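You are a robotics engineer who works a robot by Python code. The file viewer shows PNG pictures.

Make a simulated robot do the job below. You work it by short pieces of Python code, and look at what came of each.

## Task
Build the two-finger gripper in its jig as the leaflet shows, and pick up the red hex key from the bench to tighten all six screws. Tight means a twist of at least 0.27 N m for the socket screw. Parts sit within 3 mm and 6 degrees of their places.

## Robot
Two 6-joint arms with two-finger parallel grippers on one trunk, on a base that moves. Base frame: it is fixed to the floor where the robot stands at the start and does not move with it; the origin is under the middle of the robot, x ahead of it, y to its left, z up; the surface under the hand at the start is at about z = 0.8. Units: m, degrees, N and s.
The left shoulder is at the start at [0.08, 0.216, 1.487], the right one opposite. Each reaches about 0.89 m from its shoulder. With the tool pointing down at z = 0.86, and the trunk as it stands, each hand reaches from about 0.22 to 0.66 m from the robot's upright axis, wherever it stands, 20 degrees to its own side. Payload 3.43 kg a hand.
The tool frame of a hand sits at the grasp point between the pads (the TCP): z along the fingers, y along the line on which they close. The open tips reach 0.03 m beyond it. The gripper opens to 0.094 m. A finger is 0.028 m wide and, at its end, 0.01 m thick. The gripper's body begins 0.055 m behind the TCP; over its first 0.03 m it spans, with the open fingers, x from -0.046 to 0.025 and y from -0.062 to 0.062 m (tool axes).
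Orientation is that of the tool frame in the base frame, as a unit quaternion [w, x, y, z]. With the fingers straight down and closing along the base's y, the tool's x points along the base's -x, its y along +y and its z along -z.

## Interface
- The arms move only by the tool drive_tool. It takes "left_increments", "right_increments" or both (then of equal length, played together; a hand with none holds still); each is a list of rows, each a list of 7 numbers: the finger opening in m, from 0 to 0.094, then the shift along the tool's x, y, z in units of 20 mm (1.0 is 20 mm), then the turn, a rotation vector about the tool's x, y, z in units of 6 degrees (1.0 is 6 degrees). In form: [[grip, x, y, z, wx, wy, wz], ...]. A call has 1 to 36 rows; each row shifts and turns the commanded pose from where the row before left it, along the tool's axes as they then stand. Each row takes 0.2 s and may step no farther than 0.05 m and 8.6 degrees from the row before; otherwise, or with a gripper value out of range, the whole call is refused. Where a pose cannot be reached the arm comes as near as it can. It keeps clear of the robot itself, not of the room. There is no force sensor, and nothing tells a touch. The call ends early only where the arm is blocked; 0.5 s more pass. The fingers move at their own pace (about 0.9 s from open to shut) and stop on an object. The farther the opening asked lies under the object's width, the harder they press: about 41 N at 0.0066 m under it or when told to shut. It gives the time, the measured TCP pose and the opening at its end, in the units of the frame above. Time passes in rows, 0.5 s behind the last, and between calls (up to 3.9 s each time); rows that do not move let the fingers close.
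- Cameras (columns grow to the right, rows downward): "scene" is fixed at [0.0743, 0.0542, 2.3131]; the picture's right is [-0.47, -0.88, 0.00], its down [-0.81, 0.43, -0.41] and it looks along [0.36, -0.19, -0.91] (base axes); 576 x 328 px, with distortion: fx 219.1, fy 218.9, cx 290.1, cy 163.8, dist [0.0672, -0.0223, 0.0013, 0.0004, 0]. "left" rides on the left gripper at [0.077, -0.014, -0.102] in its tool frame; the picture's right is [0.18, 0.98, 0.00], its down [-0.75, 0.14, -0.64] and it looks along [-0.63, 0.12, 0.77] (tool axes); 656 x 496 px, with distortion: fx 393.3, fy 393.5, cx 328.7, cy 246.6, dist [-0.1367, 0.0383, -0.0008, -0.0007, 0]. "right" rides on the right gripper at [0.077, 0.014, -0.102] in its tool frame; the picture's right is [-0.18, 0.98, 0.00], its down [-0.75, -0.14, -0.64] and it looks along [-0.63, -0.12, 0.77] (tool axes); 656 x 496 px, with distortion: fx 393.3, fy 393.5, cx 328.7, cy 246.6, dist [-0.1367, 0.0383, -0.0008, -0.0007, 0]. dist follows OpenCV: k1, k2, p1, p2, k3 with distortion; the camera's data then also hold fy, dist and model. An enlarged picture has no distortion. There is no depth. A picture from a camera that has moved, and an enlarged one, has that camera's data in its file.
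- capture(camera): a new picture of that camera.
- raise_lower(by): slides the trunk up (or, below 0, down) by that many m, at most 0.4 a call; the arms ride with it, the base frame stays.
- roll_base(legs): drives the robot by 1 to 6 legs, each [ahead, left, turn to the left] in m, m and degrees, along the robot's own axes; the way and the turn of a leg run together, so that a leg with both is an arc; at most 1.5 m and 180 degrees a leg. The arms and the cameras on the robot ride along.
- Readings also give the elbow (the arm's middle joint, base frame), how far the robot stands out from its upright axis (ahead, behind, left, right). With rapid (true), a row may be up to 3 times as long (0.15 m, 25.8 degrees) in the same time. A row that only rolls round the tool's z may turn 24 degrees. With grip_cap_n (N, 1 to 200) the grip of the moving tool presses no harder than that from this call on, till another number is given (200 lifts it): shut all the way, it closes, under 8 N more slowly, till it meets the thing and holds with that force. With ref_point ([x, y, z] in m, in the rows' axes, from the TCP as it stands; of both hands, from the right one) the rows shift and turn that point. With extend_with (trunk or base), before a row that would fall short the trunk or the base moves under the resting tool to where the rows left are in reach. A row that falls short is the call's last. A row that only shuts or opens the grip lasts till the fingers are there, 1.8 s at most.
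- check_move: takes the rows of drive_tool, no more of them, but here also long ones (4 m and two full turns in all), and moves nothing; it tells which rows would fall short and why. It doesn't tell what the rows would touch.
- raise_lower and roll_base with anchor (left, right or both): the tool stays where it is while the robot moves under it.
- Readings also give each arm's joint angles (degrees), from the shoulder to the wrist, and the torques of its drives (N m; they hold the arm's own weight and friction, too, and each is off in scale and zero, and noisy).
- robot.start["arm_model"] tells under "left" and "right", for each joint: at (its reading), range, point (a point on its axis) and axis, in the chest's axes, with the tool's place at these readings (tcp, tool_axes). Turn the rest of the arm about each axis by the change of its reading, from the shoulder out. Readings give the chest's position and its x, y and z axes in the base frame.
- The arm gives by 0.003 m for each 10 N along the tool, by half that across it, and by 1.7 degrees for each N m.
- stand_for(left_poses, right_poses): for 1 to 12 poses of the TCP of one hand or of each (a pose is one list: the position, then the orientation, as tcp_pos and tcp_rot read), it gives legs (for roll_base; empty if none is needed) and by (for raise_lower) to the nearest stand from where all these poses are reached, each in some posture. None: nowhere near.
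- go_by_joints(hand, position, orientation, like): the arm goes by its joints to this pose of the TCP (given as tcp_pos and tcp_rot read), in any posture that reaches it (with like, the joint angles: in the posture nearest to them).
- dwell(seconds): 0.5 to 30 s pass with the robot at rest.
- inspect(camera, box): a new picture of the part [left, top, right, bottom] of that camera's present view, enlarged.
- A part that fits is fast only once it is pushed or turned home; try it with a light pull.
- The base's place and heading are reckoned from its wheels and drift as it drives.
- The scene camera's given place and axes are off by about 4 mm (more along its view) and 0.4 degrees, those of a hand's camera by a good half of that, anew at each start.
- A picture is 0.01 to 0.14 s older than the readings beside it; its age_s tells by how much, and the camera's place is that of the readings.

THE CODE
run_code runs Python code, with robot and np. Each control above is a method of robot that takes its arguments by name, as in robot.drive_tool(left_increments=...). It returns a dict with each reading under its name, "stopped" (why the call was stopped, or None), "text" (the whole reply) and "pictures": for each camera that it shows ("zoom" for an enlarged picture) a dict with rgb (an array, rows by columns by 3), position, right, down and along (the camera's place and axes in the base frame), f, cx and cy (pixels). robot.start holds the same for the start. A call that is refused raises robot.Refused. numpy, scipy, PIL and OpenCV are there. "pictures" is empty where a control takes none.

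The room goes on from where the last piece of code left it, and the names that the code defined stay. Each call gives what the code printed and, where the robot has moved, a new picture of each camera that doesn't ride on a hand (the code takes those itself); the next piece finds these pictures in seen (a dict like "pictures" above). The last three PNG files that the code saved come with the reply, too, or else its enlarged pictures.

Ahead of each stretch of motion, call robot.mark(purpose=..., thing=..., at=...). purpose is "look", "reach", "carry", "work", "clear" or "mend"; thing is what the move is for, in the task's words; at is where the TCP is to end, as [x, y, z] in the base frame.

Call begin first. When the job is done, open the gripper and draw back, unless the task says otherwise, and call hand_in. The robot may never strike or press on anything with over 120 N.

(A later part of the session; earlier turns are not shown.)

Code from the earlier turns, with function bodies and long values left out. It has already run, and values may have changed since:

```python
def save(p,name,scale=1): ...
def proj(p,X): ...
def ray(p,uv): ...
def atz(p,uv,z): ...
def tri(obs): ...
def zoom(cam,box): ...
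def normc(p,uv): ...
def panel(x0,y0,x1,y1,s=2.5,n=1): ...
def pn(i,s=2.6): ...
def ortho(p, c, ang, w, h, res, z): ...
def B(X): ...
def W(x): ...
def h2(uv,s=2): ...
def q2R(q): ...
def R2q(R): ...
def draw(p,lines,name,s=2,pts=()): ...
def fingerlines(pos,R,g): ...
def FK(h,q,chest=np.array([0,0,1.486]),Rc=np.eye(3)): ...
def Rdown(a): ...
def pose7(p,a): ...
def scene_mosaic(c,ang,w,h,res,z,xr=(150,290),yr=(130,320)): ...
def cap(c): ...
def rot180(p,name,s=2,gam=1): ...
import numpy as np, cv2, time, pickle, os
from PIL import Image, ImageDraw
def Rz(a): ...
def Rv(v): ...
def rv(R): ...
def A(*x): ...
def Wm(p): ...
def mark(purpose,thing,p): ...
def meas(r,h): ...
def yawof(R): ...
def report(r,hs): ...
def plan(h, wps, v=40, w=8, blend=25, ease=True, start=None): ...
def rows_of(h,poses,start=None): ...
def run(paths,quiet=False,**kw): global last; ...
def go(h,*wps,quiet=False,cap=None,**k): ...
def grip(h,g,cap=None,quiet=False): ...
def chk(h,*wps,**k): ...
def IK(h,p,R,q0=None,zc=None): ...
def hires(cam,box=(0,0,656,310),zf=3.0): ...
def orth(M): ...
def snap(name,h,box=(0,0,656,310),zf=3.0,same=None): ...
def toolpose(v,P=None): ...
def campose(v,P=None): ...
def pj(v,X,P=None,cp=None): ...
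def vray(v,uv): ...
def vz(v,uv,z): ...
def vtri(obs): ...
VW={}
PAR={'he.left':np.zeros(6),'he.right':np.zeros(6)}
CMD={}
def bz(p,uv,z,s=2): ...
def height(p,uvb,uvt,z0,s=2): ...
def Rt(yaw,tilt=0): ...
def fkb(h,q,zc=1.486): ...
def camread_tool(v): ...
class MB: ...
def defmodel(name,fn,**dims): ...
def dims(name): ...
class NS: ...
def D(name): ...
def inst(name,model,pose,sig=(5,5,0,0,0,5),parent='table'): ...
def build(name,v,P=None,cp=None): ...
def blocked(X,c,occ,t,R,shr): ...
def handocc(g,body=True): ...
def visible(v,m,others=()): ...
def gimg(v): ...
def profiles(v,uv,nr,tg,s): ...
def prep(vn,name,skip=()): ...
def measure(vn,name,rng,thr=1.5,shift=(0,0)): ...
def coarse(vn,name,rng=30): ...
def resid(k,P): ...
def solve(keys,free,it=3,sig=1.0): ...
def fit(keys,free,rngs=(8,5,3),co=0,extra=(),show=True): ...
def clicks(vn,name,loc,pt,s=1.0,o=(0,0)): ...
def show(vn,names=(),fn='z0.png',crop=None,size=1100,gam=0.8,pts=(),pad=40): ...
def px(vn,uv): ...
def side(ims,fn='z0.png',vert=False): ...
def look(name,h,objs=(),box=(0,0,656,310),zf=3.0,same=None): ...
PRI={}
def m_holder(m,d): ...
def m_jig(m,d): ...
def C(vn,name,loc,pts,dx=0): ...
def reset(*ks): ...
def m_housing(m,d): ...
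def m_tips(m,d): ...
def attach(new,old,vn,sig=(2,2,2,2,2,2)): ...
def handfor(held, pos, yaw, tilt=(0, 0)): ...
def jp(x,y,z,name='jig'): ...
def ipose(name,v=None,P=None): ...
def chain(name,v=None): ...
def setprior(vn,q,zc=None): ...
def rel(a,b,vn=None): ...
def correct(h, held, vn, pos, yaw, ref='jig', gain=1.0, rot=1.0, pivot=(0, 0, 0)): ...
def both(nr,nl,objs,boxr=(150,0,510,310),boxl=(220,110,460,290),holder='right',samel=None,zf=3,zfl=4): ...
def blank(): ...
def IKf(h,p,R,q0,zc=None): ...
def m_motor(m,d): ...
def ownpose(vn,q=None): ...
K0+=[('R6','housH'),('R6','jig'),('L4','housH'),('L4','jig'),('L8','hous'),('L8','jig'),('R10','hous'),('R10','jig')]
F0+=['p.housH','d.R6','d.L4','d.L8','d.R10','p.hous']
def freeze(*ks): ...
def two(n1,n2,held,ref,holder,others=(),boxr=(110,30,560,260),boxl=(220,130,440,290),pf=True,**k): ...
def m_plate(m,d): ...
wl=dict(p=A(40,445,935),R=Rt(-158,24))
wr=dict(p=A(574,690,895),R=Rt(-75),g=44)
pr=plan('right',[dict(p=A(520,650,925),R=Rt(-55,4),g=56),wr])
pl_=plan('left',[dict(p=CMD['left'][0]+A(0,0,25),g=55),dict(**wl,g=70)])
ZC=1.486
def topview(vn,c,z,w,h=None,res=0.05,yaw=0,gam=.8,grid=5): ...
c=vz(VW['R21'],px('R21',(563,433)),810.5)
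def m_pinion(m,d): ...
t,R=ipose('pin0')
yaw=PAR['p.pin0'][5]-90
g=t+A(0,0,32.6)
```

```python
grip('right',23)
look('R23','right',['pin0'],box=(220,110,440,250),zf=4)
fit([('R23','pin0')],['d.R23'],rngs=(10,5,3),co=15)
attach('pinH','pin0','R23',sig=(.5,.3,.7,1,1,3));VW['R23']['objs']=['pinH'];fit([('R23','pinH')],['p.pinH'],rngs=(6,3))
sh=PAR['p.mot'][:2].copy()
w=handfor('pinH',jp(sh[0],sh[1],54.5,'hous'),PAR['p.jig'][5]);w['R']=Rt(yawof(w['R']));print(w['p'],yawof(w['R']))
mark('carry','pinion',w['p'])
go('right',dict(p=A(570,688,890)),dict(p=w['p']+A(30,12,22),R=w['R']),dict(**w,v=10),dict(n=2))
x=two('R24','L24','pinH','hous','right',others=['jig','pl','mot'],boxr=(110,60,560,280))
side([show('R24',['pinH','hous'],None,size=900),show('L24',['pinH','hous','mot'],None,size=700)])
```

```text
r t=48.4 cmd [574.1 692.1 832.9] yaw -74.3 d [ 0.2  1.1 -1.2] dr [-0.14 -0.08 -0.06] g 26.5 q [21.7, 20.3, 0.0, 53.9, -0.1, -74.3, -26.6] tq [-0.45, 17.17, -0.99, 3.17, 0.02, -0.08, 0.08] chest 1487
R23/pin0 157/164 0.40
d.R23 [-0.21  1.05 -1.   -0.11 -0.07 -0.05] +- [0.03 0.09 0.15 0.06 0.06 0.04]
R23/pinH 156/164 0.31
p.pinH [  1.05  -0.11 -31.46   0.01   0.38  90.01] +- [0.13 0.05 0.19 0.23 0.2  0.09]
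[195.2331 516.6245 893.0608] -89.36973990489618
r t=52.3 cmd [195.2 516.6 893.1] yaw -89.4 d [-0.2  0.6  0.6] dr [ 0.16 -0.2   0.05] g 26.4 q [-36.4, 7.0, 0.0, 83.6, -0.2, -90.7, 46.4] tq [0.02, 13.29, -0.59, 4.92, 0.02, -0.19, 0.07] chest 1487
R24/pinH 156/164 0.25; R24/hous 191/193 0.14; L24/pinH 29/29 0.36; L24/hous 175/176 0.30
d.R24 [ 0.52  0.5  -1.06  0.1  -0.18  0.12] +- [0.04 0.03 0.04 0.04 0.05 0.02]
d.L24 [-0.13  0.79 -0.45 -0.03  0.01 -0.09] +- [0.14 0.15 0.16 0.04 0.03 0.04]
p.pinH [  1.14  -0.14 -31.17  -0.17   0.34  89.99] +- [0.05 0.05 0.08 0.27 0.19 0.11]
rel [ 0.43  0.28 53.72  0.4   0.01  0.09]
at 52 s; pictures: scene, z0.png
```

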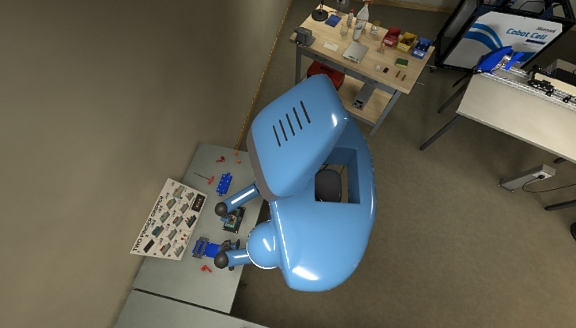

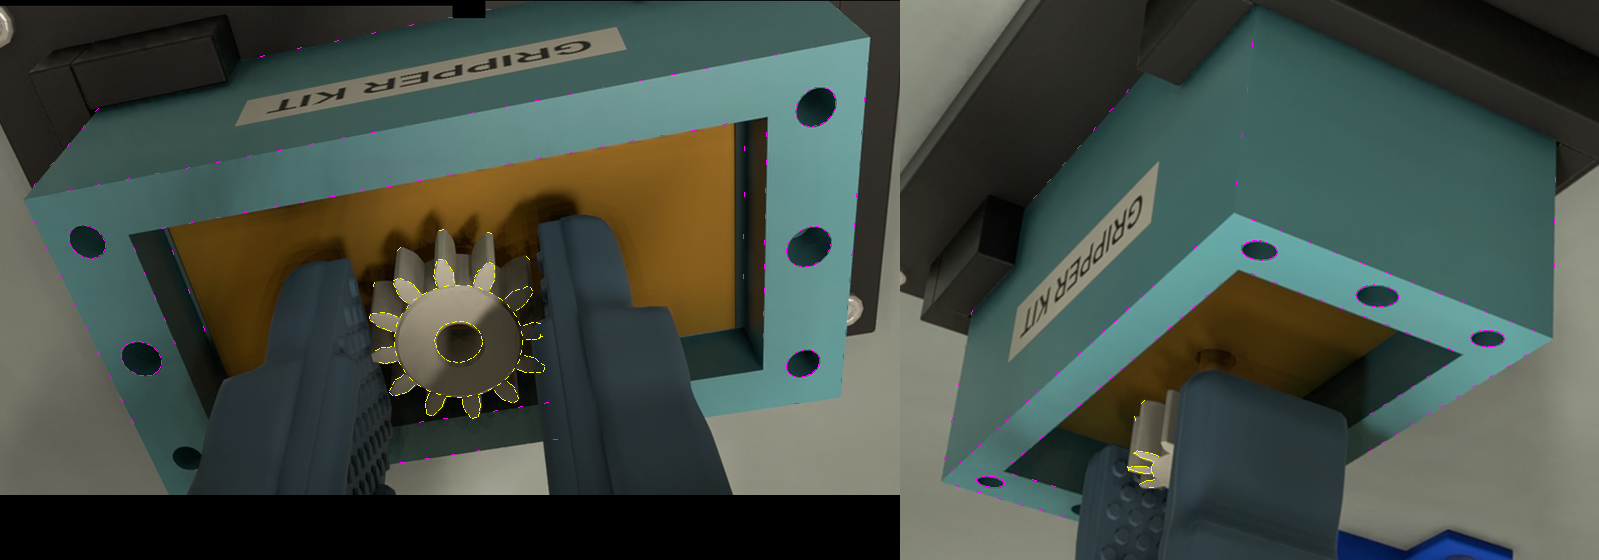

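```python
p=CMD['right'][0]+A(-0.5,-0.55,-1.2)
go('right',dict(p=p,n=2),dict(p=p-A(0,0,4.5),n=3),blend=5,ease=False)
x=two('R25','L25','pinH','hous','right',others=['jig','pl','mot'],boxr=(110,60,560,280))
if x[2]<49:
    mark('work','pinion',CMD['right'][0]-A(0,0,x[2]-40.3+1.5))
    go('right',dict(p=CMD['right'][0]-A(0,0,x[2]-40.3+1.5)),v=3)
    x=two('R26','L26','pinH','hous','right',others=['jig','pl','mot'],boxr=(110,60,560,280))
    show('R26',['pinH','hous'],size=900)
else: show('R25',['pinH','hous'],size=900)
```

```text
r t=53.6 cmd [194.7 516.1 887.4] yaw -89.4 d [-0.4  1.2 -0.3] dr [ 0.16 -0.2   0.05] g 26.4 q [-36.5, 7.2, 0.0, 82.4, -0.2, -89.6, 46.6] tq [-0.26, 13.97, -0.4, 4.18, 0.17, -0.06, 0.01] chest 1487
R25/pinH 155/164 0.27; R25/hous 196/198 0.17; L25/pinH 26/26 0.36; L25/hous 174/175 0.30
d.R25 [ 0.18  0.67 -1.17  0.12 -0.16  0.11] +- [0.04 0.03 0.03 0.04 0.05 0.02]
d.L25 [-0.24  0.83 -0.48 -0.03  0.   -0.09] +- [0.14 0.15 0.16 0.04 0.03 0.04]
p.pinH [  1.11  -0.14 -31.21  -0.26   0.36  89.99] +- [0.05 0.05 0.08 0.28 0.2  0.11]
rel [-0.44 -0.05 47.86  0.45  0.12  0.08]
r t=54.9 cmd [194.7 516.1 878.3] yaw -89.4 d [0.1 1.6 3.3] dr [ 0.21 -0.09  0.05] g 26.4 q [-36.5, 7.4, 0.0, 80.9, -0.1, -88.4, 46.5] tq [-0.32, 12.3, -1.06, 3.08, 0.19, 0.07, 0.02] chest 1486
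R26/pinH 157/164 0.26; R26/hous 199/201 0.16; L26/pinH 28/28 0.30; L26/hous 170/171 0.31
d.R26 [ 0.33  0.43  1.33  0.08 -0.13  0.12] +- [0.03 0.02 0.03 0.03 0.04 0.02]
d.L26 [ 0.13  0.4  -0.37  0.01  0.02 -0.11] +- [0.14 0.15 0.16 0.04 0.03 0.04]
p.pinH [  1.11  -0.14 -31.23  -0.25   0.28  90.01] +- [0.05 0.05 0.08 0.28 0.2  0.11]
rel [-0.31 -0.32 41.29  0.32  0.14  0.12]
at 55 s; pictures: scene, z0.png
```

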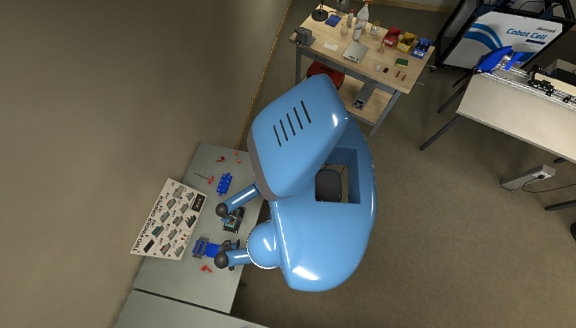

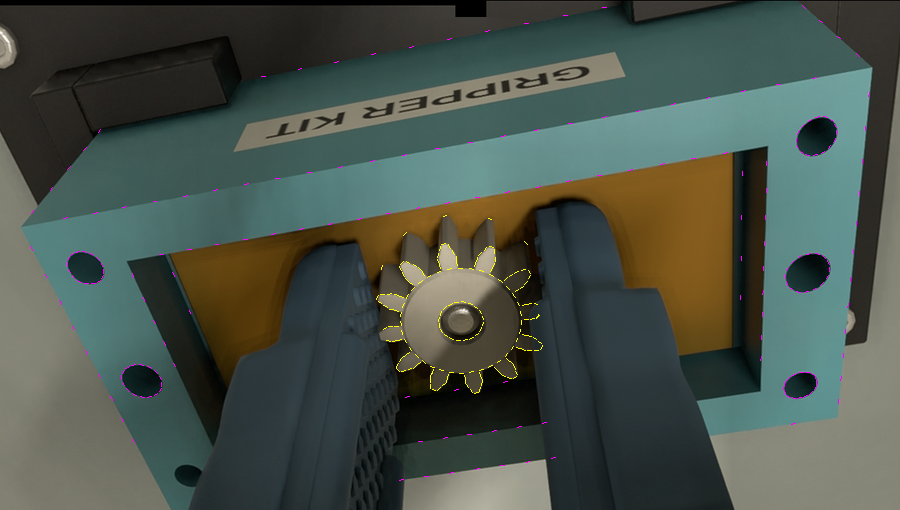

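```python
go('right',dict(g=19,n=1),dict(p=CMD['right'][0]-A(0,0,5),n=3),ease=False)
x=two('R27','L27','pinH','hous','right',others=['jig','pl','mot'],boxr=(110,60,560,280))
look('R27z','right',['pinH','hous'],box=(270,130,390,220),zf=5.5,same='R27');show('R27z',[],size=700)
```

```text
r t=56.4 cmd [194.7 516.1 873.3] yaw -89.4 d [0.1 1.6 8.3] dr [ 0.21 -0.09  0.05] g 26.1 q [-36.4, 7.6, 0.0, 80.6, -0.1, -88.3, 46.5] tq [-1.14, 8.37, -0.63, 0.03, 0.37, 0.96, -0.02] chest 1487
R27/pinH 157/164 0.23; R27/hous 199/201 0.16; L27/pinH 28/28 0.34; L27/hous 166/168 0.29
d.R27 [ 0.25  0.48  6.29  0.06 -0.16  0.12] +- [0.03 0.02 0.03 0.03 0.04 0.02]
d.L27 [ 0.59 -0.14 -0.15  0.03  0.02 -0.14] +- [0.15 0.16 0.16 0.04 0.03 0.04]
p.pinH [  1.13  -0.15 -31.2   -0.28   0.25  90.04] +- [0.05 0.05 0.08 0.28 0.2  0.11]
rel [-0.38 -0.3  41.28  0.27  0.15  0.14]
at 56 s; pictures: scene, z0.png
```

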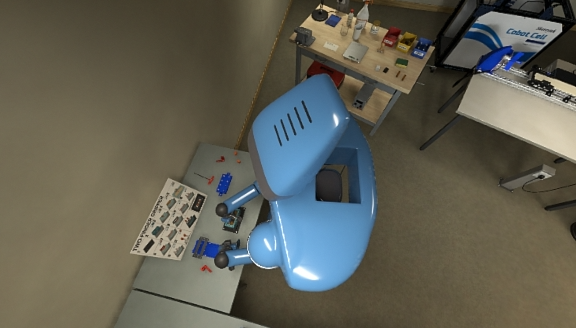

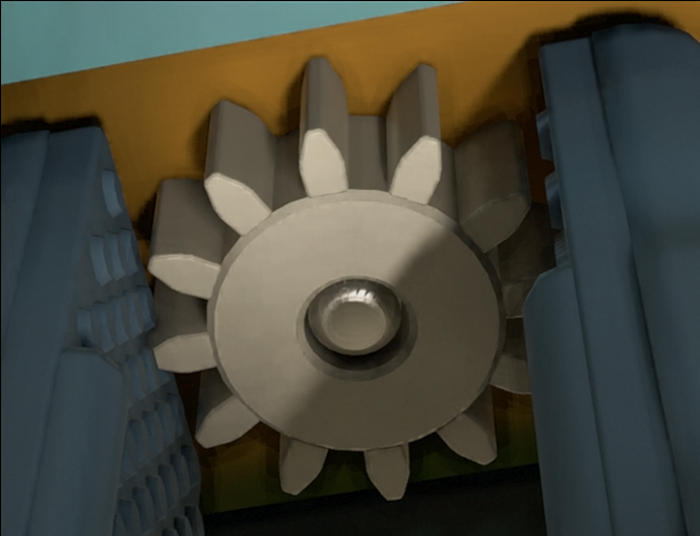

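```python
K1=[k for k in K0]+[(n,'hous') for n in('L11','R11','L13','L18','R18','L20','R20','R24','L24','R26')]+[('L2','pl0'),('L15','pl0'),('L16','pl0'),('L3','pl0'),('R21z','pin0'),('R22','pin0')]
F1=F0+['d.'+n for n in('L11','R11','L13','L18','R18','L20','R20','R24','L24','R26','L15','L16','R21','R22')]+['p.pl0','m.plate','p.pin0','m.pinion']
PRI['m.jig']=(PRI['m.jig'][0],A(.5,.5,.5,.5,.5,.5,.2,.05,.05,.3,.5))
t0=time.time();solve(K1,F1,4);print(time.time()-t0)
for f in F1:
    print(f,dims(f[2:]) if f[:2]=='m.' else np.round(PAR[f]-(PRI[f][0] if f[0]=='d' else 0),2))
look('L27z','left',['hous','pinH','pl'],box=(290,180,400,263),zf=6,same='L27');VW['L27z']['holder']='R27'
fit([('R27','hous'),('L27','hous'),('R27','pinH'),('L27z','pinH'),('R27z','pinH')],['d.R27','d.L27','p.pinH'],rngs=(4,3),show=False);print(rel('pinH','hous','R27'))
fit([('L20','pl'),('R20','pl')],['p.pl'],rngs=(3,2))
show('L27z',['pinH'],size=800)
```

```text
5.32259202003479
p.table [  0.     0.   799.99   0.04   0.02   0.  ]
p.jig [195.51 515.99   0.     0.     0.     0.65]
m.jig {'a': 85.0, 'b': 51.96, 't': 6.52, 'bx': 77.17, 'by': 44.05, 'bh': 2.12, 'br': 3.94, 'ia': 61.0, 'ib': 29.8, 'e': 35.24, 'hw': 14.58}
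p.holder [409.14 668.44   0.     0.     0.     0.57]
m.holder {'a': 67.46, 'b': 34.97, 'h': 15.41, 'tx': 79.63, 'tz': 6.45, 'tr': 4.63}
p.hous0 [518.74 466.54   0.     0.     0.    -5.8 ]
m.housing {'a': 60.12, 'b': 29.06, 'h': 52.18, 'pa': 47.07, 'pb': 21.04, 'pd': 13.99, 'mr': 13.06, 'hx': 53.6, 'hy': 21.05, 'r1': 2.64, 'r2': 3.24}
d.R1 [-0.34 -0.55  0.06 -0.04 -0.01  0.  ]
d.R2 [ 0.14 -0.13 -0.21 -0.   -0.01 -0.03]
d.R3 [-0.14 -0.31  0.08 -0.03  0.07 -0.02]
d.L2 [-0.1  -0.15  0.16  0.   -0.02 -0.01]
d.L3 [ 0.17  0.17  0.07  0.01 -0.04  0.01]
he.left [-5.61  0.41  2.48  0.18 -0.27 -0.03]
he.right [-1.35 -0.74 -2.31 -0.01 -0.3   0.34]
m.tips {'dy': 1.09, 'hw': 13.76, 'zt': 30.02, 'tp': 0.01}
d.R4 [ 0.14  0.33  0.31 -0.01 -0.03  0.02]
p.housH [ -0.45   0.07 -61.4    0.22  -0.06  -0.01]
d.R6 [-0.79  0.05 -0.15 -0.01  0.01  0.01]
d.L4 [ 0.04  0.27  0.09  0.01 -0.   -0.03]
d.L8 [ 0.14  0.14  0.27  0.02  0.01 -0.04]
d.R10 [ 0.21  0.13  0.23  0.05  0.01 -0.04]
p.hous [-0.6  -0.18  7.1  -0.02 -0.01 -0.02]
d.L11 [-0.01 -0.28 -0.48 -0.04 -0.01  0.03]
d.R11 [ 0.14  0.01  0.03  0.   -0.01  0.  ]
d.L13 [ 0.08  0.24 -0.29 -0.   -0.03  0.02]
d.L18 [ 0.44  0.31  0.06  0.01 -0.03 -0.01]
d.R18 [ 0.1  -0.02  0.03  0.    0.03  0.01]
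d.L20 [ 0.49 -0.32 -0.31  0.01 -0.    0.  ]
d.R20 [ 0.06 -0.09  0.08  0.01  0.01  0.01]
d.R24 [-0.18  0.32 -0.06 -0.01  0.01  0.01]
d.L24 [-0.32  0.29  0.14  0.04  0.01  0.03]
d.R26 [ 0.36 -0.06  0.17  0.03  0.    0.01]
d.L15 [-0.47  0.02  0.15  0.01  0.02  0.01]
d.L16 [-0.15 -0.37 -0.31 -0.01  0.02 -0.01]
d.R21 [-0.11  0.05  0.26  0.01  0.    0.01]
d.R22 [ 0.11 -0.06 -0.4  -0.02 -0.   -0.01]
p.pl0 [-20.29 558.67  11.28  -0.    -0.01   0.59]
m.plate {'a': 45.42, 'b': 20.23, 't': 1.71, 'r': 3.71}
p.pin0 [573.91 692.38   0.     0.     0.    15.76]
m.pinion {'h': 9.87, 'rr': 9.61, 'rh': 3.53, 'rt': 13.84, 'w0': 1.3, 'w1': 1.41, 'w2': 0.54}
[-0.3779 -0.2878 40.9323  0.2101  0.139   0.1488]
L20/pl 81/82 0.63; R20/pl 46/47 0.60
p.pl [ 0.05 -0.55 38.35  0.39 -0.19 -0.21] +- [0.05 0.02 0.04 0.26 0.09 0.06]
at 56 s; pictures: z0.png
```

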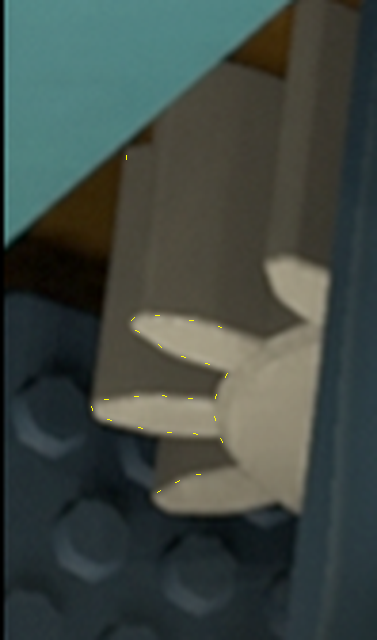

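```python
for k in('he.left','he.right','m.housing','m.jig','m.tips','p.table','p.jig','m.holder','m.pinion','m.plate'): freeze(k)
p0=CMD['right'][0].copy()
go('right',dict(p=p0-A(0,0,7),n=3),ease=False)
x=two('R28','L28','pinH','hous','right',others=['jig','pl','mot'],boxr=(110,60,560,280))
go('right',dict(p=p0+A(0,0,9.5),n=4),ease=False)
x=two('R29','L29','pinH','hous','right',others=['jig','pl','mot'],boxr=(110,60,560,280))
look('R29z','right',['pinH','hous'],box=(270,130,390,220),zf=5.5,same='R29');show('R29z',[],size=700)
```

```text
r t=57.2 cmd [194.7 516.1 866.3] yaw -89.4 d [ 0.   1.5 14.9] dr [ 0.47 -0.08  0.05] g 26.2 q [-36.5, 7.8, 0.0, 80.1, -0.3, -87.9, 46.5] tq [-1.66, 4.46, -0.93, -3.4, 0.59, 1.51, 0.06] chest 1487
R28/pinH 147/154 0.25; R28/hous 195/197 0.14; L28/pinH 20/20 0.99; L28/hous 110/167 0.36
d.R28 [-0.21  0.26 13.37  0.26 -0.17  0.06] +- [0.03 0.02 0.03 0.03 0.04 0.02]
d.L28 [-0.57 -0.05 -0.97 -0.05  0.   -0.15] +- [0.24 0.18 0.2  0.05 0.04 0.04]
p.pinH [  0.42  -0.03 -32.18  -0.45   0.39  90.1 ] +- [0.06 0.06 0.1  0.29 0.2  0.11]
rel [-0.33  0.29 40.13  0.63  0.27  0.16]
r t=58.3 cmd [194.7 516.1 882.8] yaw -89.4 d [ 0.6  1.2 -0.1] dr [-0.05 -0.1   0.05] g 26.1 q [-36.5, 7.3, 0.0, 81.6, -0.1, -88.9, 46.5] tq [-0.43, 14.1, -0.46, 4.16, 0.05, -0.06, -0.06] chest 1486
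R29/pinH 158/164 0.36; R29/hous 193/197 0.13; L29/pinH 18/20 1.69; L29/hous 171/173 0.27
d.R29 [-0.27  0.61 -0.18  0.03 -0.11  0.13] +- [0.04 0.02 0.03 0.04 0.05 0.02]
d.L29 [-0.47  0.9   0.09 -0.    0.   -0.08] +- [0.14 0.15 0.16 0.04 0.03 0.04]
p.pinH [  0.15  -0.02 -32.41  -0.51   0.51  90.11] +- [0.06 0.05 0.09 0.29 0.2  0.11]
rel [-0.41  0.78 42.85  0.52  0.39  0.24]
at 58 s; pictures: scene, z0.png
```

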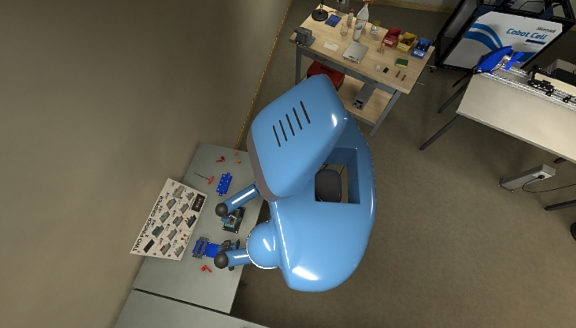

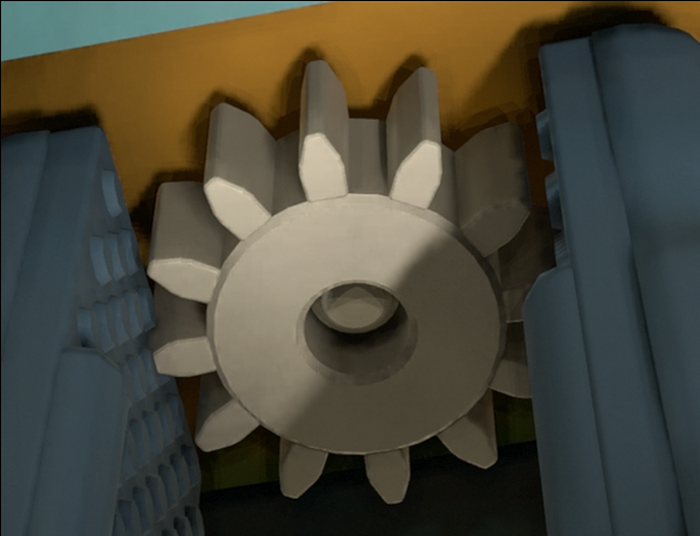

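```python
go('right',dict(p=CMD['right'][0]+A(0.2,-0.3,-3.6),n=2),ease=False,quiet=True)
mark('clear','pinion',CMD['right'][0]+A(0,0,40))
grip('right',32,quiet=True)
# rack estimate from the earlier left-hand pictures
show('L1',[],crop=[700,250,1100,700],size=700,fn='z1.png');show('L2',[],crop=[1500,350,1800,750],size=700,fn='z2.png')
side([Image.open('z1.png').copy(),Image.open('z2.png').copy(),show('R21',[],None,crop=[800,600,1300,1000],size=600)]);os.remove('z1.png');os.remove('z2.png')
```

```text
at 60 s; pictures: scene, z0.png
```

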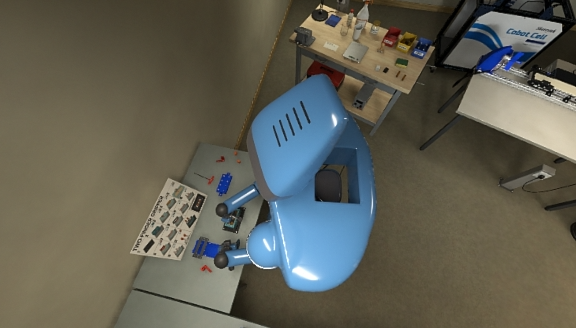

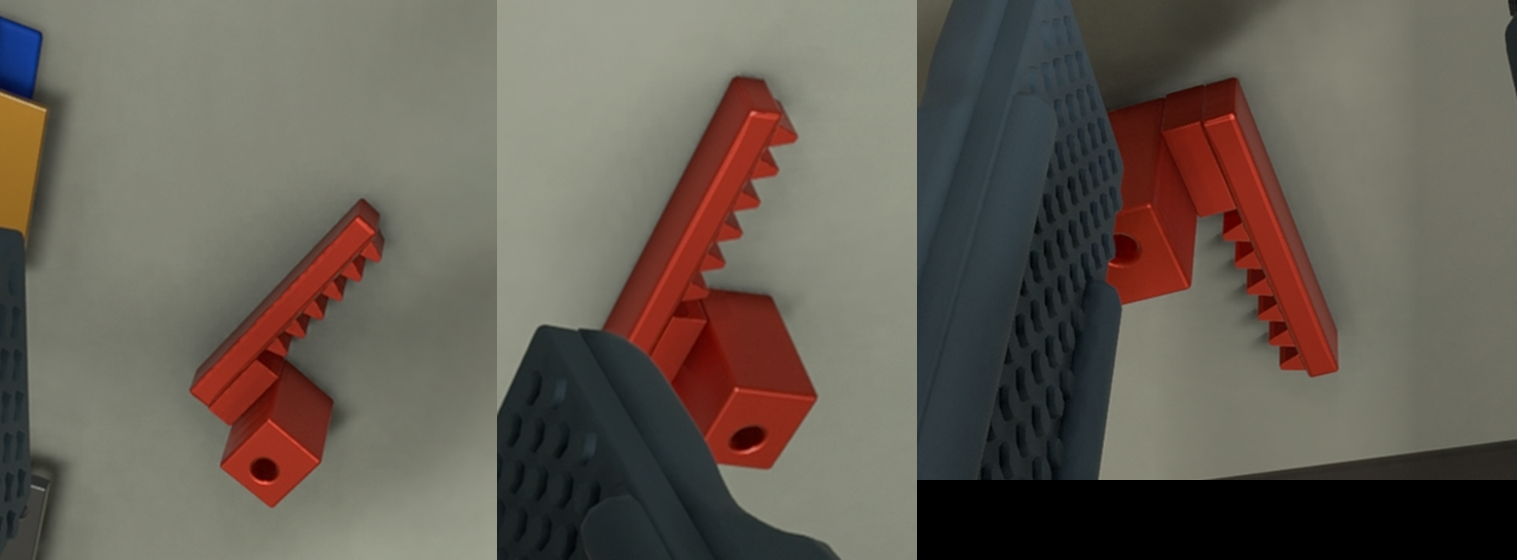

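```python
def m_rack(m,d):
    m.cur='post';m.box(-d.px,d.px,-d.py,d.py,0,d.ph,6,6,5)
    m.cur='hole';m.circ(0,0,d.ph,d.r,16)
    m.cur='bar';m.box(-d.L,d.px,-d.yb,-d.yr,0,d.bh,16,3,2)
    m.obox(-d.px,d.px,-d.yr,-d.py,0,d.bh)
    for k in range(6):
        x=-d.x0-k*d.pt;m.cur='teeth'
        for s in(-1,1): m.line((x+s*d.w0,-d.yr,d.bh),(x+s*d.w1,-d.yt,d.bh),3,.25)
        m.obox(x-1.2,x+1.2,-d.yr,-d.yt-1.5,0,d.bh)
defmodel('rack',m_rack,px=(8,1),py=(8,1),ph=(25,3),r=(2.7,.5),L=(50,2),yb=(20.3,1),yr=(14.5,1),bh=(10,1.5),x0=(14,2),pt=(6.283,.05),w0=(2.2,.4),w1=(.5,.3),yt=(10.2,.6))
print('hole',vtri([(VW['L1'],(264/1.4+700,469/1.4+250)),(VW['L2'],((748-497)/1.4+1500,437/1.4+350))]))
a=vtri([(VW['L1'],(361/1.4+700,217/1.4+250)),(VW['L2'],((752-497)/1.4+1500,112/1.4+350))]);print('bar end',a)
print([vz(VW['L1'],(u/1.4+700,v/1.4+250),z) for u,v,z in((192,391,810),(221,465,824),(269,419,824),(321,460,824),(272,506,824),(376,229,810),(377,261,810))])
print([vz(VW['R21'],px('R21',(u-917,v)),z) for u,v,z in((1124,248,824),(1234,115,810),(1338,371,810),(1150,207,824),(1191,287,824))])
```

```text
hole (array([-119.2659,  566.1888,  855.7158]), [array([ 2.5, -0.9]), array([-2.2,  2.2])])
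bar end (array([-123.9545,  526.696 ,  828.1659]), [array([ 8.4, -3.8]), array([-8. ,  9.2])])
[array([-100.9383,  581.1048,  810.    ]), array([-110.6075,  586.973 ,  824.    ]), array([-116.9407,  573.9347,  824.    ]), array([-128.6916,  578.7245,  824.    ]), array([-122.2947,  592.1673,  824.    ]), array([-125.764,  536.449,  810.   ]), array([-127.7212,  542.2281,  810.    ])]
[array([596.092 , 753.9796, 824.    ]), array([579.9821, 736.9419, 810.    ]), array([558.1666, 791.2672, 810.    ]), array([592.0848, 745.5606, 824.    ]), array([585.2938, 761.2401, 824.    ])]
at 60 s; pictures: none, as the robot has not moved
```

```python
print('hole',vtri([(VW['L1'],px('L1',(264,469))),(VW['L2'],px('L2',(748-497,437)))]))
a=vtri([(VW['L1'],px('L1',(361,217))),(VW['L2'],px('L2',(752-497,112)))]);print('bar end',a)
print([vz(VW['L1'],px('L1',(u,v)),z) for u,v,z in((192,391,810),(221,465,824),(269,419,824),(321,460,824),(272,506,824),(376,229,810),(377,261,810))])
inst('rk1','rack',(-126,597,0,0,0,68),(5,5,0,0,0,5));inst('rk2','rack',(596,756,0,0,0,-68),(5,5,0,0,0,5))
PAR['m.rack'][2]=24
ex=[C('L1','rk1',[(0,0,24),(-50,-20.3,10),(8,-20.3,10)],[(264,469),(361,217),(192,391)]),C('R21','rk2',[(0,0,24),(8,-20.3,10),(-50,-20.3,10)],[(1124,248),(1234,115),(1338,371)],917)]
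solve(ex,['p.rk1','p.rk2'],5);print(PAR['p.rk1'],PAR['p.rk2'])
KR=[('L1','rk1'),('L2','rk1'),('R21','rk2')]
fit(KR,['p.rk1','p.rk2','m.rack'],rngs=(8,5,3,3))
side([show('L1',['rk1'],None,size=650),show('L2',['rk1'],None,size=650),show('R21',['rk2'],None,size=650)])
```

```text
hole (array([-127.9131,  592.4354,  828.678 ]), [array([-0.8,  0.3]), array([ 0.7, -0.7])])
bar end (array([-131.4253,  537.9505,  808.938 ]), [array([-2.2,  0.8]), array([ 2.2, -2.3])])
[array([-107.885 ,  589.8408,  810.    ]), array([-118.8454,  597.6699,  824.    ]), array([-125.9467,  582.4312,  824.    ]), array([-139.6839,  588.1288,  824.    ]), array([-132.5395,  603.9026,  824.    ]), array([-135.6271,  538.4066,  810.    ]), array([-138.0002,  545.0212,  810.    ])]
[-128.8331  592.0894    0.        0.        0.       64.5538] [595.9163 752.7821   0.       0.       0.     -67.3936]
L1/rk1 156/158 0.42; L2/rk1 117/135 0.60; R21/rk2 133/134 0.41
p.rk1 [-128.55  589.82    0.      0.      0.     65.82] +- [0.05 0.09 0.   0.   0.   0.11]
p.rk2 [595.04 750.89   0.     0.     0.   -68.17] +- [0.07 0.09 0.   0.   0.   0.1 ]
m.rack {'px': 8.42, 'py': 7.26, 'ph': 29.4, 'r': 1.83, 'L': 49.58, 'yb': 19.58, 'yr': 13.78, 'bh': 11.06, 'x0': 14.51, 'pt': 6.26, 'w0': 2.2, 'w1': 0.54, 'yt': 10.12} +- [0.05 0.06 0.12 0.08 0.1  0.08 0.08 0.1  0.07 0.02 0.09 0.21 0.45]
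at 60 s; pictures: z0.png
```

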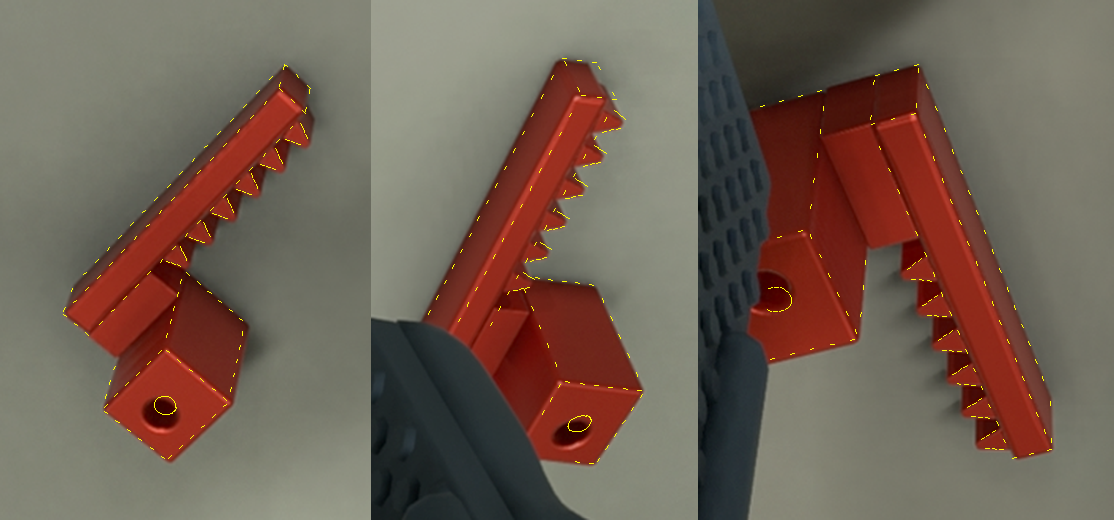

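```python
t1,_=ipose('rk1');t2,_=ipose('rk2')
y1=PAR['p.rk1'][5]-180;y2=PAR['p.rk2'][5]-180
z0=CMD['right'][0]
pr=plan('right',[dict(p=z0+A(0,0,35),g=34),dict(p=A(t2[0],t2[1],955),turn=(0,0,y2-yawof(CMD['right'][1])),g=36,w=8.4)])
pl_=plan('left',[dict(p=A(t1[0],t1[1],955),R=Rt(y1),g=36)])
print(len(pr),len(pl_),IK('right',*pr[-1][:2]),IK('left',*pl_[-1][:2]),IK('right',A(t2[0],t2[1],845),pr[-1][1],zc=1.416))
print(robot.check_move(right_increments=rows_of('right',pr))['text'])
mark('reach','racks',pr[-1][0]-A(0,0,70))
run({'right':pr,'left':pl_})
look('R30','right',['rk2'],box=(200,20,480,220));look('L30','left',['rk1'],box=(200,20,480,220))
r=robot.raise_lower(by=-0.07);last=r;ZC-=0.07
for h in CMD: CMD[h]=(CMD[h][0]-A(0,0,70),CMD[h][1])
report(r,['left','right'])
look('R31','right',['rk2'],box=(200,0,480,220),zf=4);look('L31','left',['rk1'],box=(200,0,480,220),zf=4)
print(PRI['d.R31'][0],PRI['d.L31'][0])
side([show('L31',['rk1'],None,size=800),show('R31',['rk2'],None,size=800)])
```

```text
22 9 (array([ 22.8,  27.1,   0. ,  65.8,  -0. , -93. , 146.1]), 0.0) (array([ 13.6,  17.9,   0. ,  80. ,  -0. , -97.9, -48.5]), 0.0) (array([ 22.8,  28.3,   0. ,  56.7,  -0. , -85. , 146.1]), 0.0)
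every row is in reach
r t=64.8 cmd [595.  750.9 955. ] yaw 111.8 d [-0.1  1.3 -0.2] dr [-0.16 -0.2  -0.02] g 35.4 q [22.6, 27.2, 0.0, 65.6, -0.2, -92.9, 146.2] tq [-0.47, 20.62, -1.06, 3.98, -0.04, -0.02, -0.05] chest 1486
l t=64.8 cmd [-128.5  589.8  955. ] yaw -114.2 d [ 0.8  1.5 -0.9] dr [ 0.02 -0.16  0.17] g 35.9 q [13.7, 18.1, 0.0, 79.6, 0.2, -97.7, -48.3] tq [0.43, 14.88, 0.32, 6.58, -0.1, -0.06, 0.05] chest 1486
l t=66.2 cmd [-128.5  589.8  885. ] yaw -114.2 d [ 0.7  1.8 -0.3] dr [ 0.02 -0.16  0.17] g 35.9 q [13.7, 18.0, 0.0, 79.7, 0.2, -97.7, -48.3] tq [-0.19, 15.11, 0.11, 6.81, -0.04, 0.03, 0.01] chest 1417
r t=66.2 cmd [595.  750.9 885. ] yaw 111.8 d [0.9 1.4 1.8] dr [-0.05 -0.22  0.14] g 35.4 q [22.6, 27.1, 0.0, 65.8, -0.2, -93.0, 146.1] tq [-0.94, 20.26, -0.99, 4.05, 0.11, -0.02, 0.05] chest 1417
[-0.7006 -0.3638 -0.329  -0.1118 -0.1529  0.1672] [-0.3486  0.2556 -0.8909  0.0852 -0.1652  0.2528]
at 66 s; pictures: scene, z0.png
```

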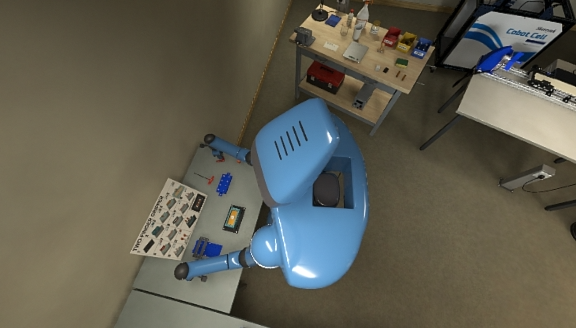

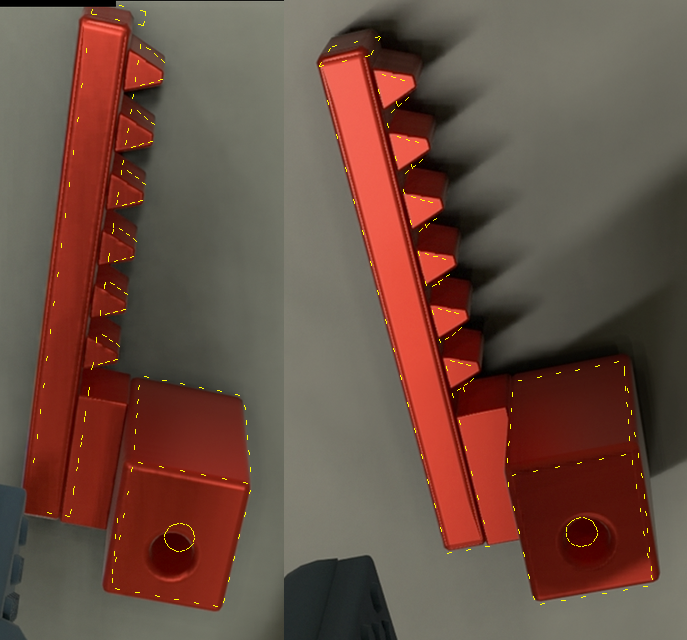

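```python
def m_rack(m,d):
    m.cur='post';m.box(-d.px,d.px,-d.py,d.py,0,d.ph,6,6,5)
    m.cur='hole';m.circ(d.hx,0,d.ph,d.r,20)
    m.cur='bar';m.box(-d.L,d.px,-d.yb,-d.yr,0,d.bh,16,3,2)
    m.obox(-d.px,d.px,-d.yr,-d.py,0,d.bh)
    for k in range(6):
        x=-d.x0-k*d.pt;m.cur='teeth'
        for s in(-1,1): m.line((x+s*d.w0,-d.yr+.5,d.bh),(x+s*d.w1,-d.yt,d.bh),3,.25)
        m.line((x-.2,-d.yt,d.bh),(x+.2,-d.yt,d.bh),1,.5)
        m.obox(x-1.2,x+1.2,-d.yr,-d.yt-1.5,0,d.bh-.1)
defmodel('rack',m_rack,px=(8.5,1),py=(7.5,1),ph=(29.4,2),r=(3.1,.5),hx=(1.6,1),L=(49.6,2),yb=(20.0,1),yr=(14.3,1),bh=(11,1),x0=(14.5,2),pt=(6.283,.02),w0=(2.2,.4),w1=(.6,.3),yt=(10.1,.6))
for n in('L1','L2'): VW[n]['objs']=[]
ex=[C('L31','rk1',[(1.6,0,29.4),(-49.6,-20,11),(8.5,-20,11),(-14.5-5*6.283,-10.1,11),(8.5,7.5,29.4)],[(173,557),(80,19),(24,516),(163,78),(223,611)]),C('R31','rk2',[(1.6,0,29.4),(-49.6,-20,11),(8.5,-20,11),(-14.5-5*6.283,-10.1,11),(8.5,7.5,29.4)],[(587,541),(319,63),(444,550),(414,87),(660,579)],284)]
solve(ex,['p.rk1','p.rk2'],5);print(PAR['p.rk1'],PAR['p.rk2'],[resid(k,PAR)/2 for k in ex])
fit([('L31','rk1'),('R31','rk2')],['p.rk1','p.rk2','m.rack'],rngs=(8,5,3,3))
KR=[('L1','rk1'),('L2','rk1'),('R21','rk2'),('L30','rk1'),('R30','rk2'),('L31','rk1'),('R31','rk2')]
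for k in KR[:5]: fit([k],['d.'+k[0]] if k[0]!='R21' else [],rngs=(8,4),show=False) if k[0]!='R21' else None
fit(KR,['p.rk1','p.rk2','m.rack','d.L1','d.L2','d.L30','d.R30','d.L31','d.R31'],rngs=(5,4,3))
side([show('L31',['rk1'],None,size=900),show('R31',['rk2'],None,size=900),show('L2',['rk1'],None,size=700)])
```

```text
[-128.0655  590.3754    0.        0.        0.       66.3947] [595.3088 751.3641   0.       0.       0.     -68.0411] [array([ 1.9983, -3.583 , -0.2386,  2.2004, -0.8479, -1.5229, -0.0382,  0.1209, -0.934 ,  1.7755]), array([ 0.1939,  0.394 , -2.1973,  0.8923,  3.425 ,  1.9659,  0.9484, -5.1056, -1.8948,  3.5782])]
L31/rk1 154/154 0.36; R31/rk2 159/161 0.37
p.rk1 [-127.86  589.64    0.      0.      0.     65.77] +- [0.03 0.05 0.   0.   0.   0.05]
p.rk2 [595.12 752.13   0.     0.     0.   -68.14] +- [0.02 0.05 0.   0.   0.   0.06]
m.rack {'px': 8.3, 'py': 7.78, 'ph': 30.75, 'r': 3.15, 'hx': 1.98, 'L': 49.31, 'yb': 20.05, 'yr': 14.28, 'bh': 12.28, 'x0': 14.32, 'pt': 6.23, 'w0': 1.77, 'w1': 0.48, 'yt': 10.22} +- [0.03 0.02 0.13 0.03 0.05 0.05 0.04 0.03 0.19 0.05 0.01 0.03 0.04 0.05]
L1/rk1 168/168 0.28; L2/rk1 134/136 0.52; R21/rk2 120/139 0.74; L30/rk1 121/121 0.33; R30/rk2 139/139 0.41; L31/rk1 156/156 0.36; R31/rk2 158/162 0.33
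p.rk1 [-127.68  590.41    0.      0.      0.     65.75] +- [0.22 0.24 0.   0.   0.   0.06]
p.rk2 [595.36 751.64   0.     0.     0.   -68.09] +- [0.03 0.08 0.   0.   0.   0.06]
m.rack {'px': 8.53, 'py': 7.79, 'ph': 29.82, 'r': 3.09, 'hx': 2.11, 'L': 49.55, 'yb': 20.15, 'yr': 14.38, 'bh': 11.57, 'x0': 14.43, 'pt': 6.26, 'w0': 1.8, 'w1': 0.53, 'yt': 10.39} +- [0.02 0.02 0.09 0.02 0.03 0.06 0.03 0.03 0.1  0.04 0.01 0.03 0.03 0.04]
d.L1 [-0.42 -0.35 -0.33 -0.04  0.04  0.01] +- [0.26 0.27 0.29 0.05 0.05 0.05]
d.L2 [ 0.73  0.31  0.2   0.04 -0.05  0.02] +- [0.26 0.29 0.28 0.05 0.05 0.05]
d.L30 [-0.41  0.78 -0.74  0.11 -0.17  0.25] +- [0.23 0.25 0.27 0.06 0.05 0.05]
d.R30 [-0.83 -0.47 -1.02 -0.16 -0.15  0.09] +- [0.13 0.17 0.26 0.05 0.05 0.05]
d.L31 [-0.34  0.56 -0.42  0.11 -0.19  0.24] +- [0.22 0.23 0.16 0.06 0.05 0.05]
d.R31 [-0.56 -0.46 -0.17 -0.12 -0.15  0.2 ] +- [0.07 0.13 0.17 0.06 0.05 0.05]
at 66 s; pictures: z0.png
```

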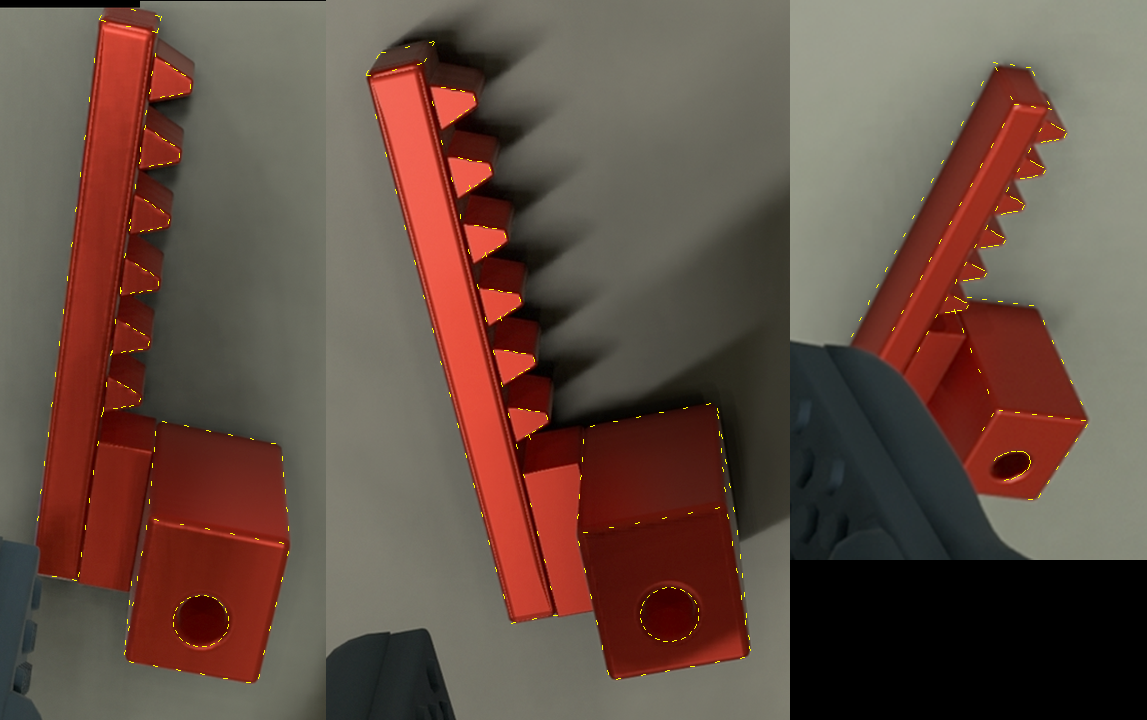

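```python
freeze('m.rack')
t1,_=ipose('rk1');t2,_=ipose('rk2');y1=PAR['p.rk1'][5]-180;y2=PAR['p.rk2'][5]-180
g1=t1+A(0,0,46);g2=t2+A(0.5,0.3,46)
mark('reach','racks',g1)
run({'left':plan('left',[dict(p=g1+A(0,0,15),R=Rt(y1),g=28),dict(p=g1,g=27,v=8)],v=16),'right':plan('right',[dict(p=g2+A(0,0,15),R=Rt(y2),g=28),dict(p=g2,g=27,v=8)],v=16)})
bx=(230,0,450,220)
look('R32','right',['rk2'],box=bx,zf=4);look('L32','left',['rk1'],box=bx,zf=4)
fit([('L32','rk1'),('R32','rk2')],['d.L32','d.R32'],rngs=(8,5,3),co=15)
print(rel('rk1','tips','L32'),rel('rk2','tips','R32'))
run({h:[(*CMD[h],8.)] for h in CMD})
look('R33','right',['rk2'],box=bx,zf=4);look('L33','left',['rk1'],box=bx,zf=4)
fit([('L33','rk1'),('R33','rk2')],['d.L33','d.R33'],rngs=(8,5,3),co=15)
attach('rk1H','rk1','L33',sig=(.5,.3,.4,.5,.5,1));attach('rk2H','rk2','R33',sig=(.5,.3,.4,.5,.5,1));VW['L33']['objs']=['rk1H'];VW['R33']['objs']=['rk2H']
fit([('L33','rk1H'),('R33','rk2H')],['p.rk1H','p.rk2H'],rngs=(5,3))
side([show('L33',['rk1H'],None,size=800),show('R33',['rk2H'],None,size=800)])
```

```text
l t=68.2 cmd [-127.7  590.4  846.4] yaw -114.3 d [ 0.2  1.1 -0.4] dr [-0.14 -0.18  0.24] g 27.2 q [13.5, 18.5, 0.0, 72.0, 0.1, -90.7, -48.2] tq [0.18, 15.13, 0.0, 6.54, -0.1, 0.01, 0.03] chest 1417
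r t=68.2 cmd [595.9 751.9 846.3] yaw 111.9 d [0.3 1.6 0.5] dr [-0.11  0.03  0.05] g 27.4 q [22.7, 28.5, 0.0, 56.5, 0.0, -85.0, 146.0] tq [-0.83, 19.87, -1.07, 4.69, 0.09, -0.14, -0.04] chest 1417
L32/rk1 146/147 0.42; R32/rk2 147/149 0.33
d.L32 [ 0.14  0.73 -1.01 -0.11 -0.19  0.32] +- [0.03 0.04 0.07 0.05 0.05 0.03]
d.R32 [-0.88 -0.31 -0.22 -0.    0.05  0.15] +- [0.03 0.04 0.07 0.05 0.05 0.04]
[  0.7064  -0.0033 -44.9936  -0.2535   0.0521 179.6823] [ -0.1469  -0.3941 -45.7767  -0.0353  -0.0281 179.8545]
l t=68.9 cmd [-127.7  590.4  846.4] yaw -114.3 d [ 0.6  2.7 -0.7] dr [-0.04 -0.25 -0.23] g 15.4 q [13.5, 18.5, 0.0, 72.1, 0.1, -90.8, -48.7] tq [0.42, 14.96, 0.34, 6.7, -0.06, -0.12, -0.01] chest 1417
r t=68.9 cmd [595.9 751.9 846.3] yaw 111.9 d [ 0.3  0.2 -0.6] dr [-0.03 -0.11  0.05] g 15.2 q [22.7, 28.4, 0.0, 56.7, -0.1, -85.1, 145.9] tq [-0.76, 19.86, -1.15, 4.26, -0.05, -0.14, -0.02] chest 1417
L33/rk1 111/114 0.48; R33/rk2 103/109 0.42
d.L33 [ 0.28  0.91 -0.46 -0.09 -0.16 -0.24] +- [0.04 0.04 0.07 0.05 0.05 0.04]
d.R33 [-0.6  -0.27 -0.29 -0.04 -0.1   0.18] +- [0.04 0.05 0.09 0.06 0.06 0.05]
L33/rk1H 114/115 0.47; R33/rk2H 104/109 0.37
p.rk1H [   0.97   -0.02  -45.54   -0.17   -0.03 -179.75] +- [0.04 0.06 0.08 0.15 0.1  0.07]
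p.rk2H [  0.11  -0.06 -45.65  -0.09  -0.46 179.76] +- [0.05 0.08 0.1  0.19 0.13 0.09]
at 69 s; pictures: scene, z0.png
```

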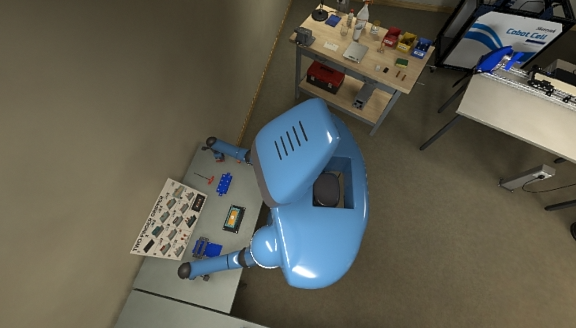

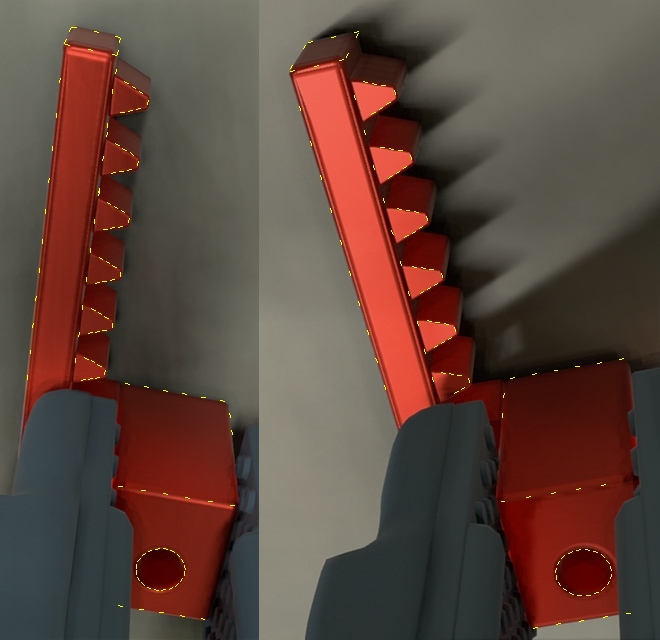

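```python
YJ=PAR['p.jig'][5]+PAR['p.hous'][5];hz=D('housing').h
w=handfor('rk1H',jp(-30.1,0,hz+3,'hous'),YJ+180);print(w['p'],yawof(w['R']))
pl_=plan('left',[dict(p=CMD['left'][0]+A(4,-2,60)),dict(p=w['p']+A(-22,6,16),R=w['R']),dict(**w,v=10),dict(n=3)])
pr=plan('right',[dict(p=CMD['right'][0]+A(-4,-4,60)),dict(p=A(430,580,925),R=Rt(160))],v=22)
print(len(pl_),len(pr))
mark('carry','racks',w['p'])
run({'left':pl_,'right':pr})
inst('pin','pinion',(-0.3,-0.3,40.4,0,0,0),(1,1,.3,.3,.3,5),'hous')
def one(n,h,held,ref,others=(),also=(),box=(110,0,560,280),zf=3,pf=True):
    look(n,h,[held,ref]+list(others)+list(also),box=box,zf=zf)
    fit([(n,ref)],['d.'+n],rngs=(10,5,3),show=False)
    fit([(n,ref),(n,held)]+[(n,a) for a in also],['d.'+n]+(['p.'+held] if pf else [])+['p.'+a for a in also],rngs=(5,4,3));x=rel(held,ref,n);print('rel',np.round(x,2));return x
x=one('L34','left','rk1H','hous',['jig','pl'],['pin'],zf=4,box=(190,0,520,280))
show('L34',['rk1H','hous','pin'],size=1100)
```

```text
[163.8865 515.3217 908.0884] 0.37951568364486526
24 16
l t=73.8 cmd [163.9 515.3 908.1] yaw 0.4 d [-0.6  2.2 -1. ] dr [-0.2  -0.29  0.01] g 15.4 q [-26.3, 2.1, 0.0, 104.7, 0.3, -106.8, 106.1] tq [0.25, 9.63, 0.28, 7.11, -0.02, -0.01, -0.07] chest 1417
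r t=73.8 cmd [430. 580. 925.] yaw 160.0 d [ 1.1  1.2 -0.4] dr [-0.07 -0.25 -0.09] g 15.2 q [0.8, -1.1, 0.0, 111.6, -0.2, -110.7, 119.8] tq [-0.51, 10.44, -0.62, 4.52, 0.19, -0.06, -0.01] chest 1417
L34/hous 40/40 0.13; L34/rk1H 121/124 0.75; L34/pin 167/170 0.46
d.L34 [-1.29  1.13 -0.91 -0.21 -0.29  0.07] +- [0.37 0.06 0.09 0.06 0.06 0.04]
p.rk1H [   0.95    0.11  -45.47    0.03   -0.21 -179.92] +- [0.04 0.04 0.08 0.1  0.1  0.05]
p.pin [-0.24 -0.76 40.57 -0.03  0.06  0.12] +- [0.38 0.04 0.16 0.21 0.19 0.07]
rel [-31.16   1.11  54.35  -0.03  -0.48 179.9 ]
at 74 s; pictures: scene, z0.png
```

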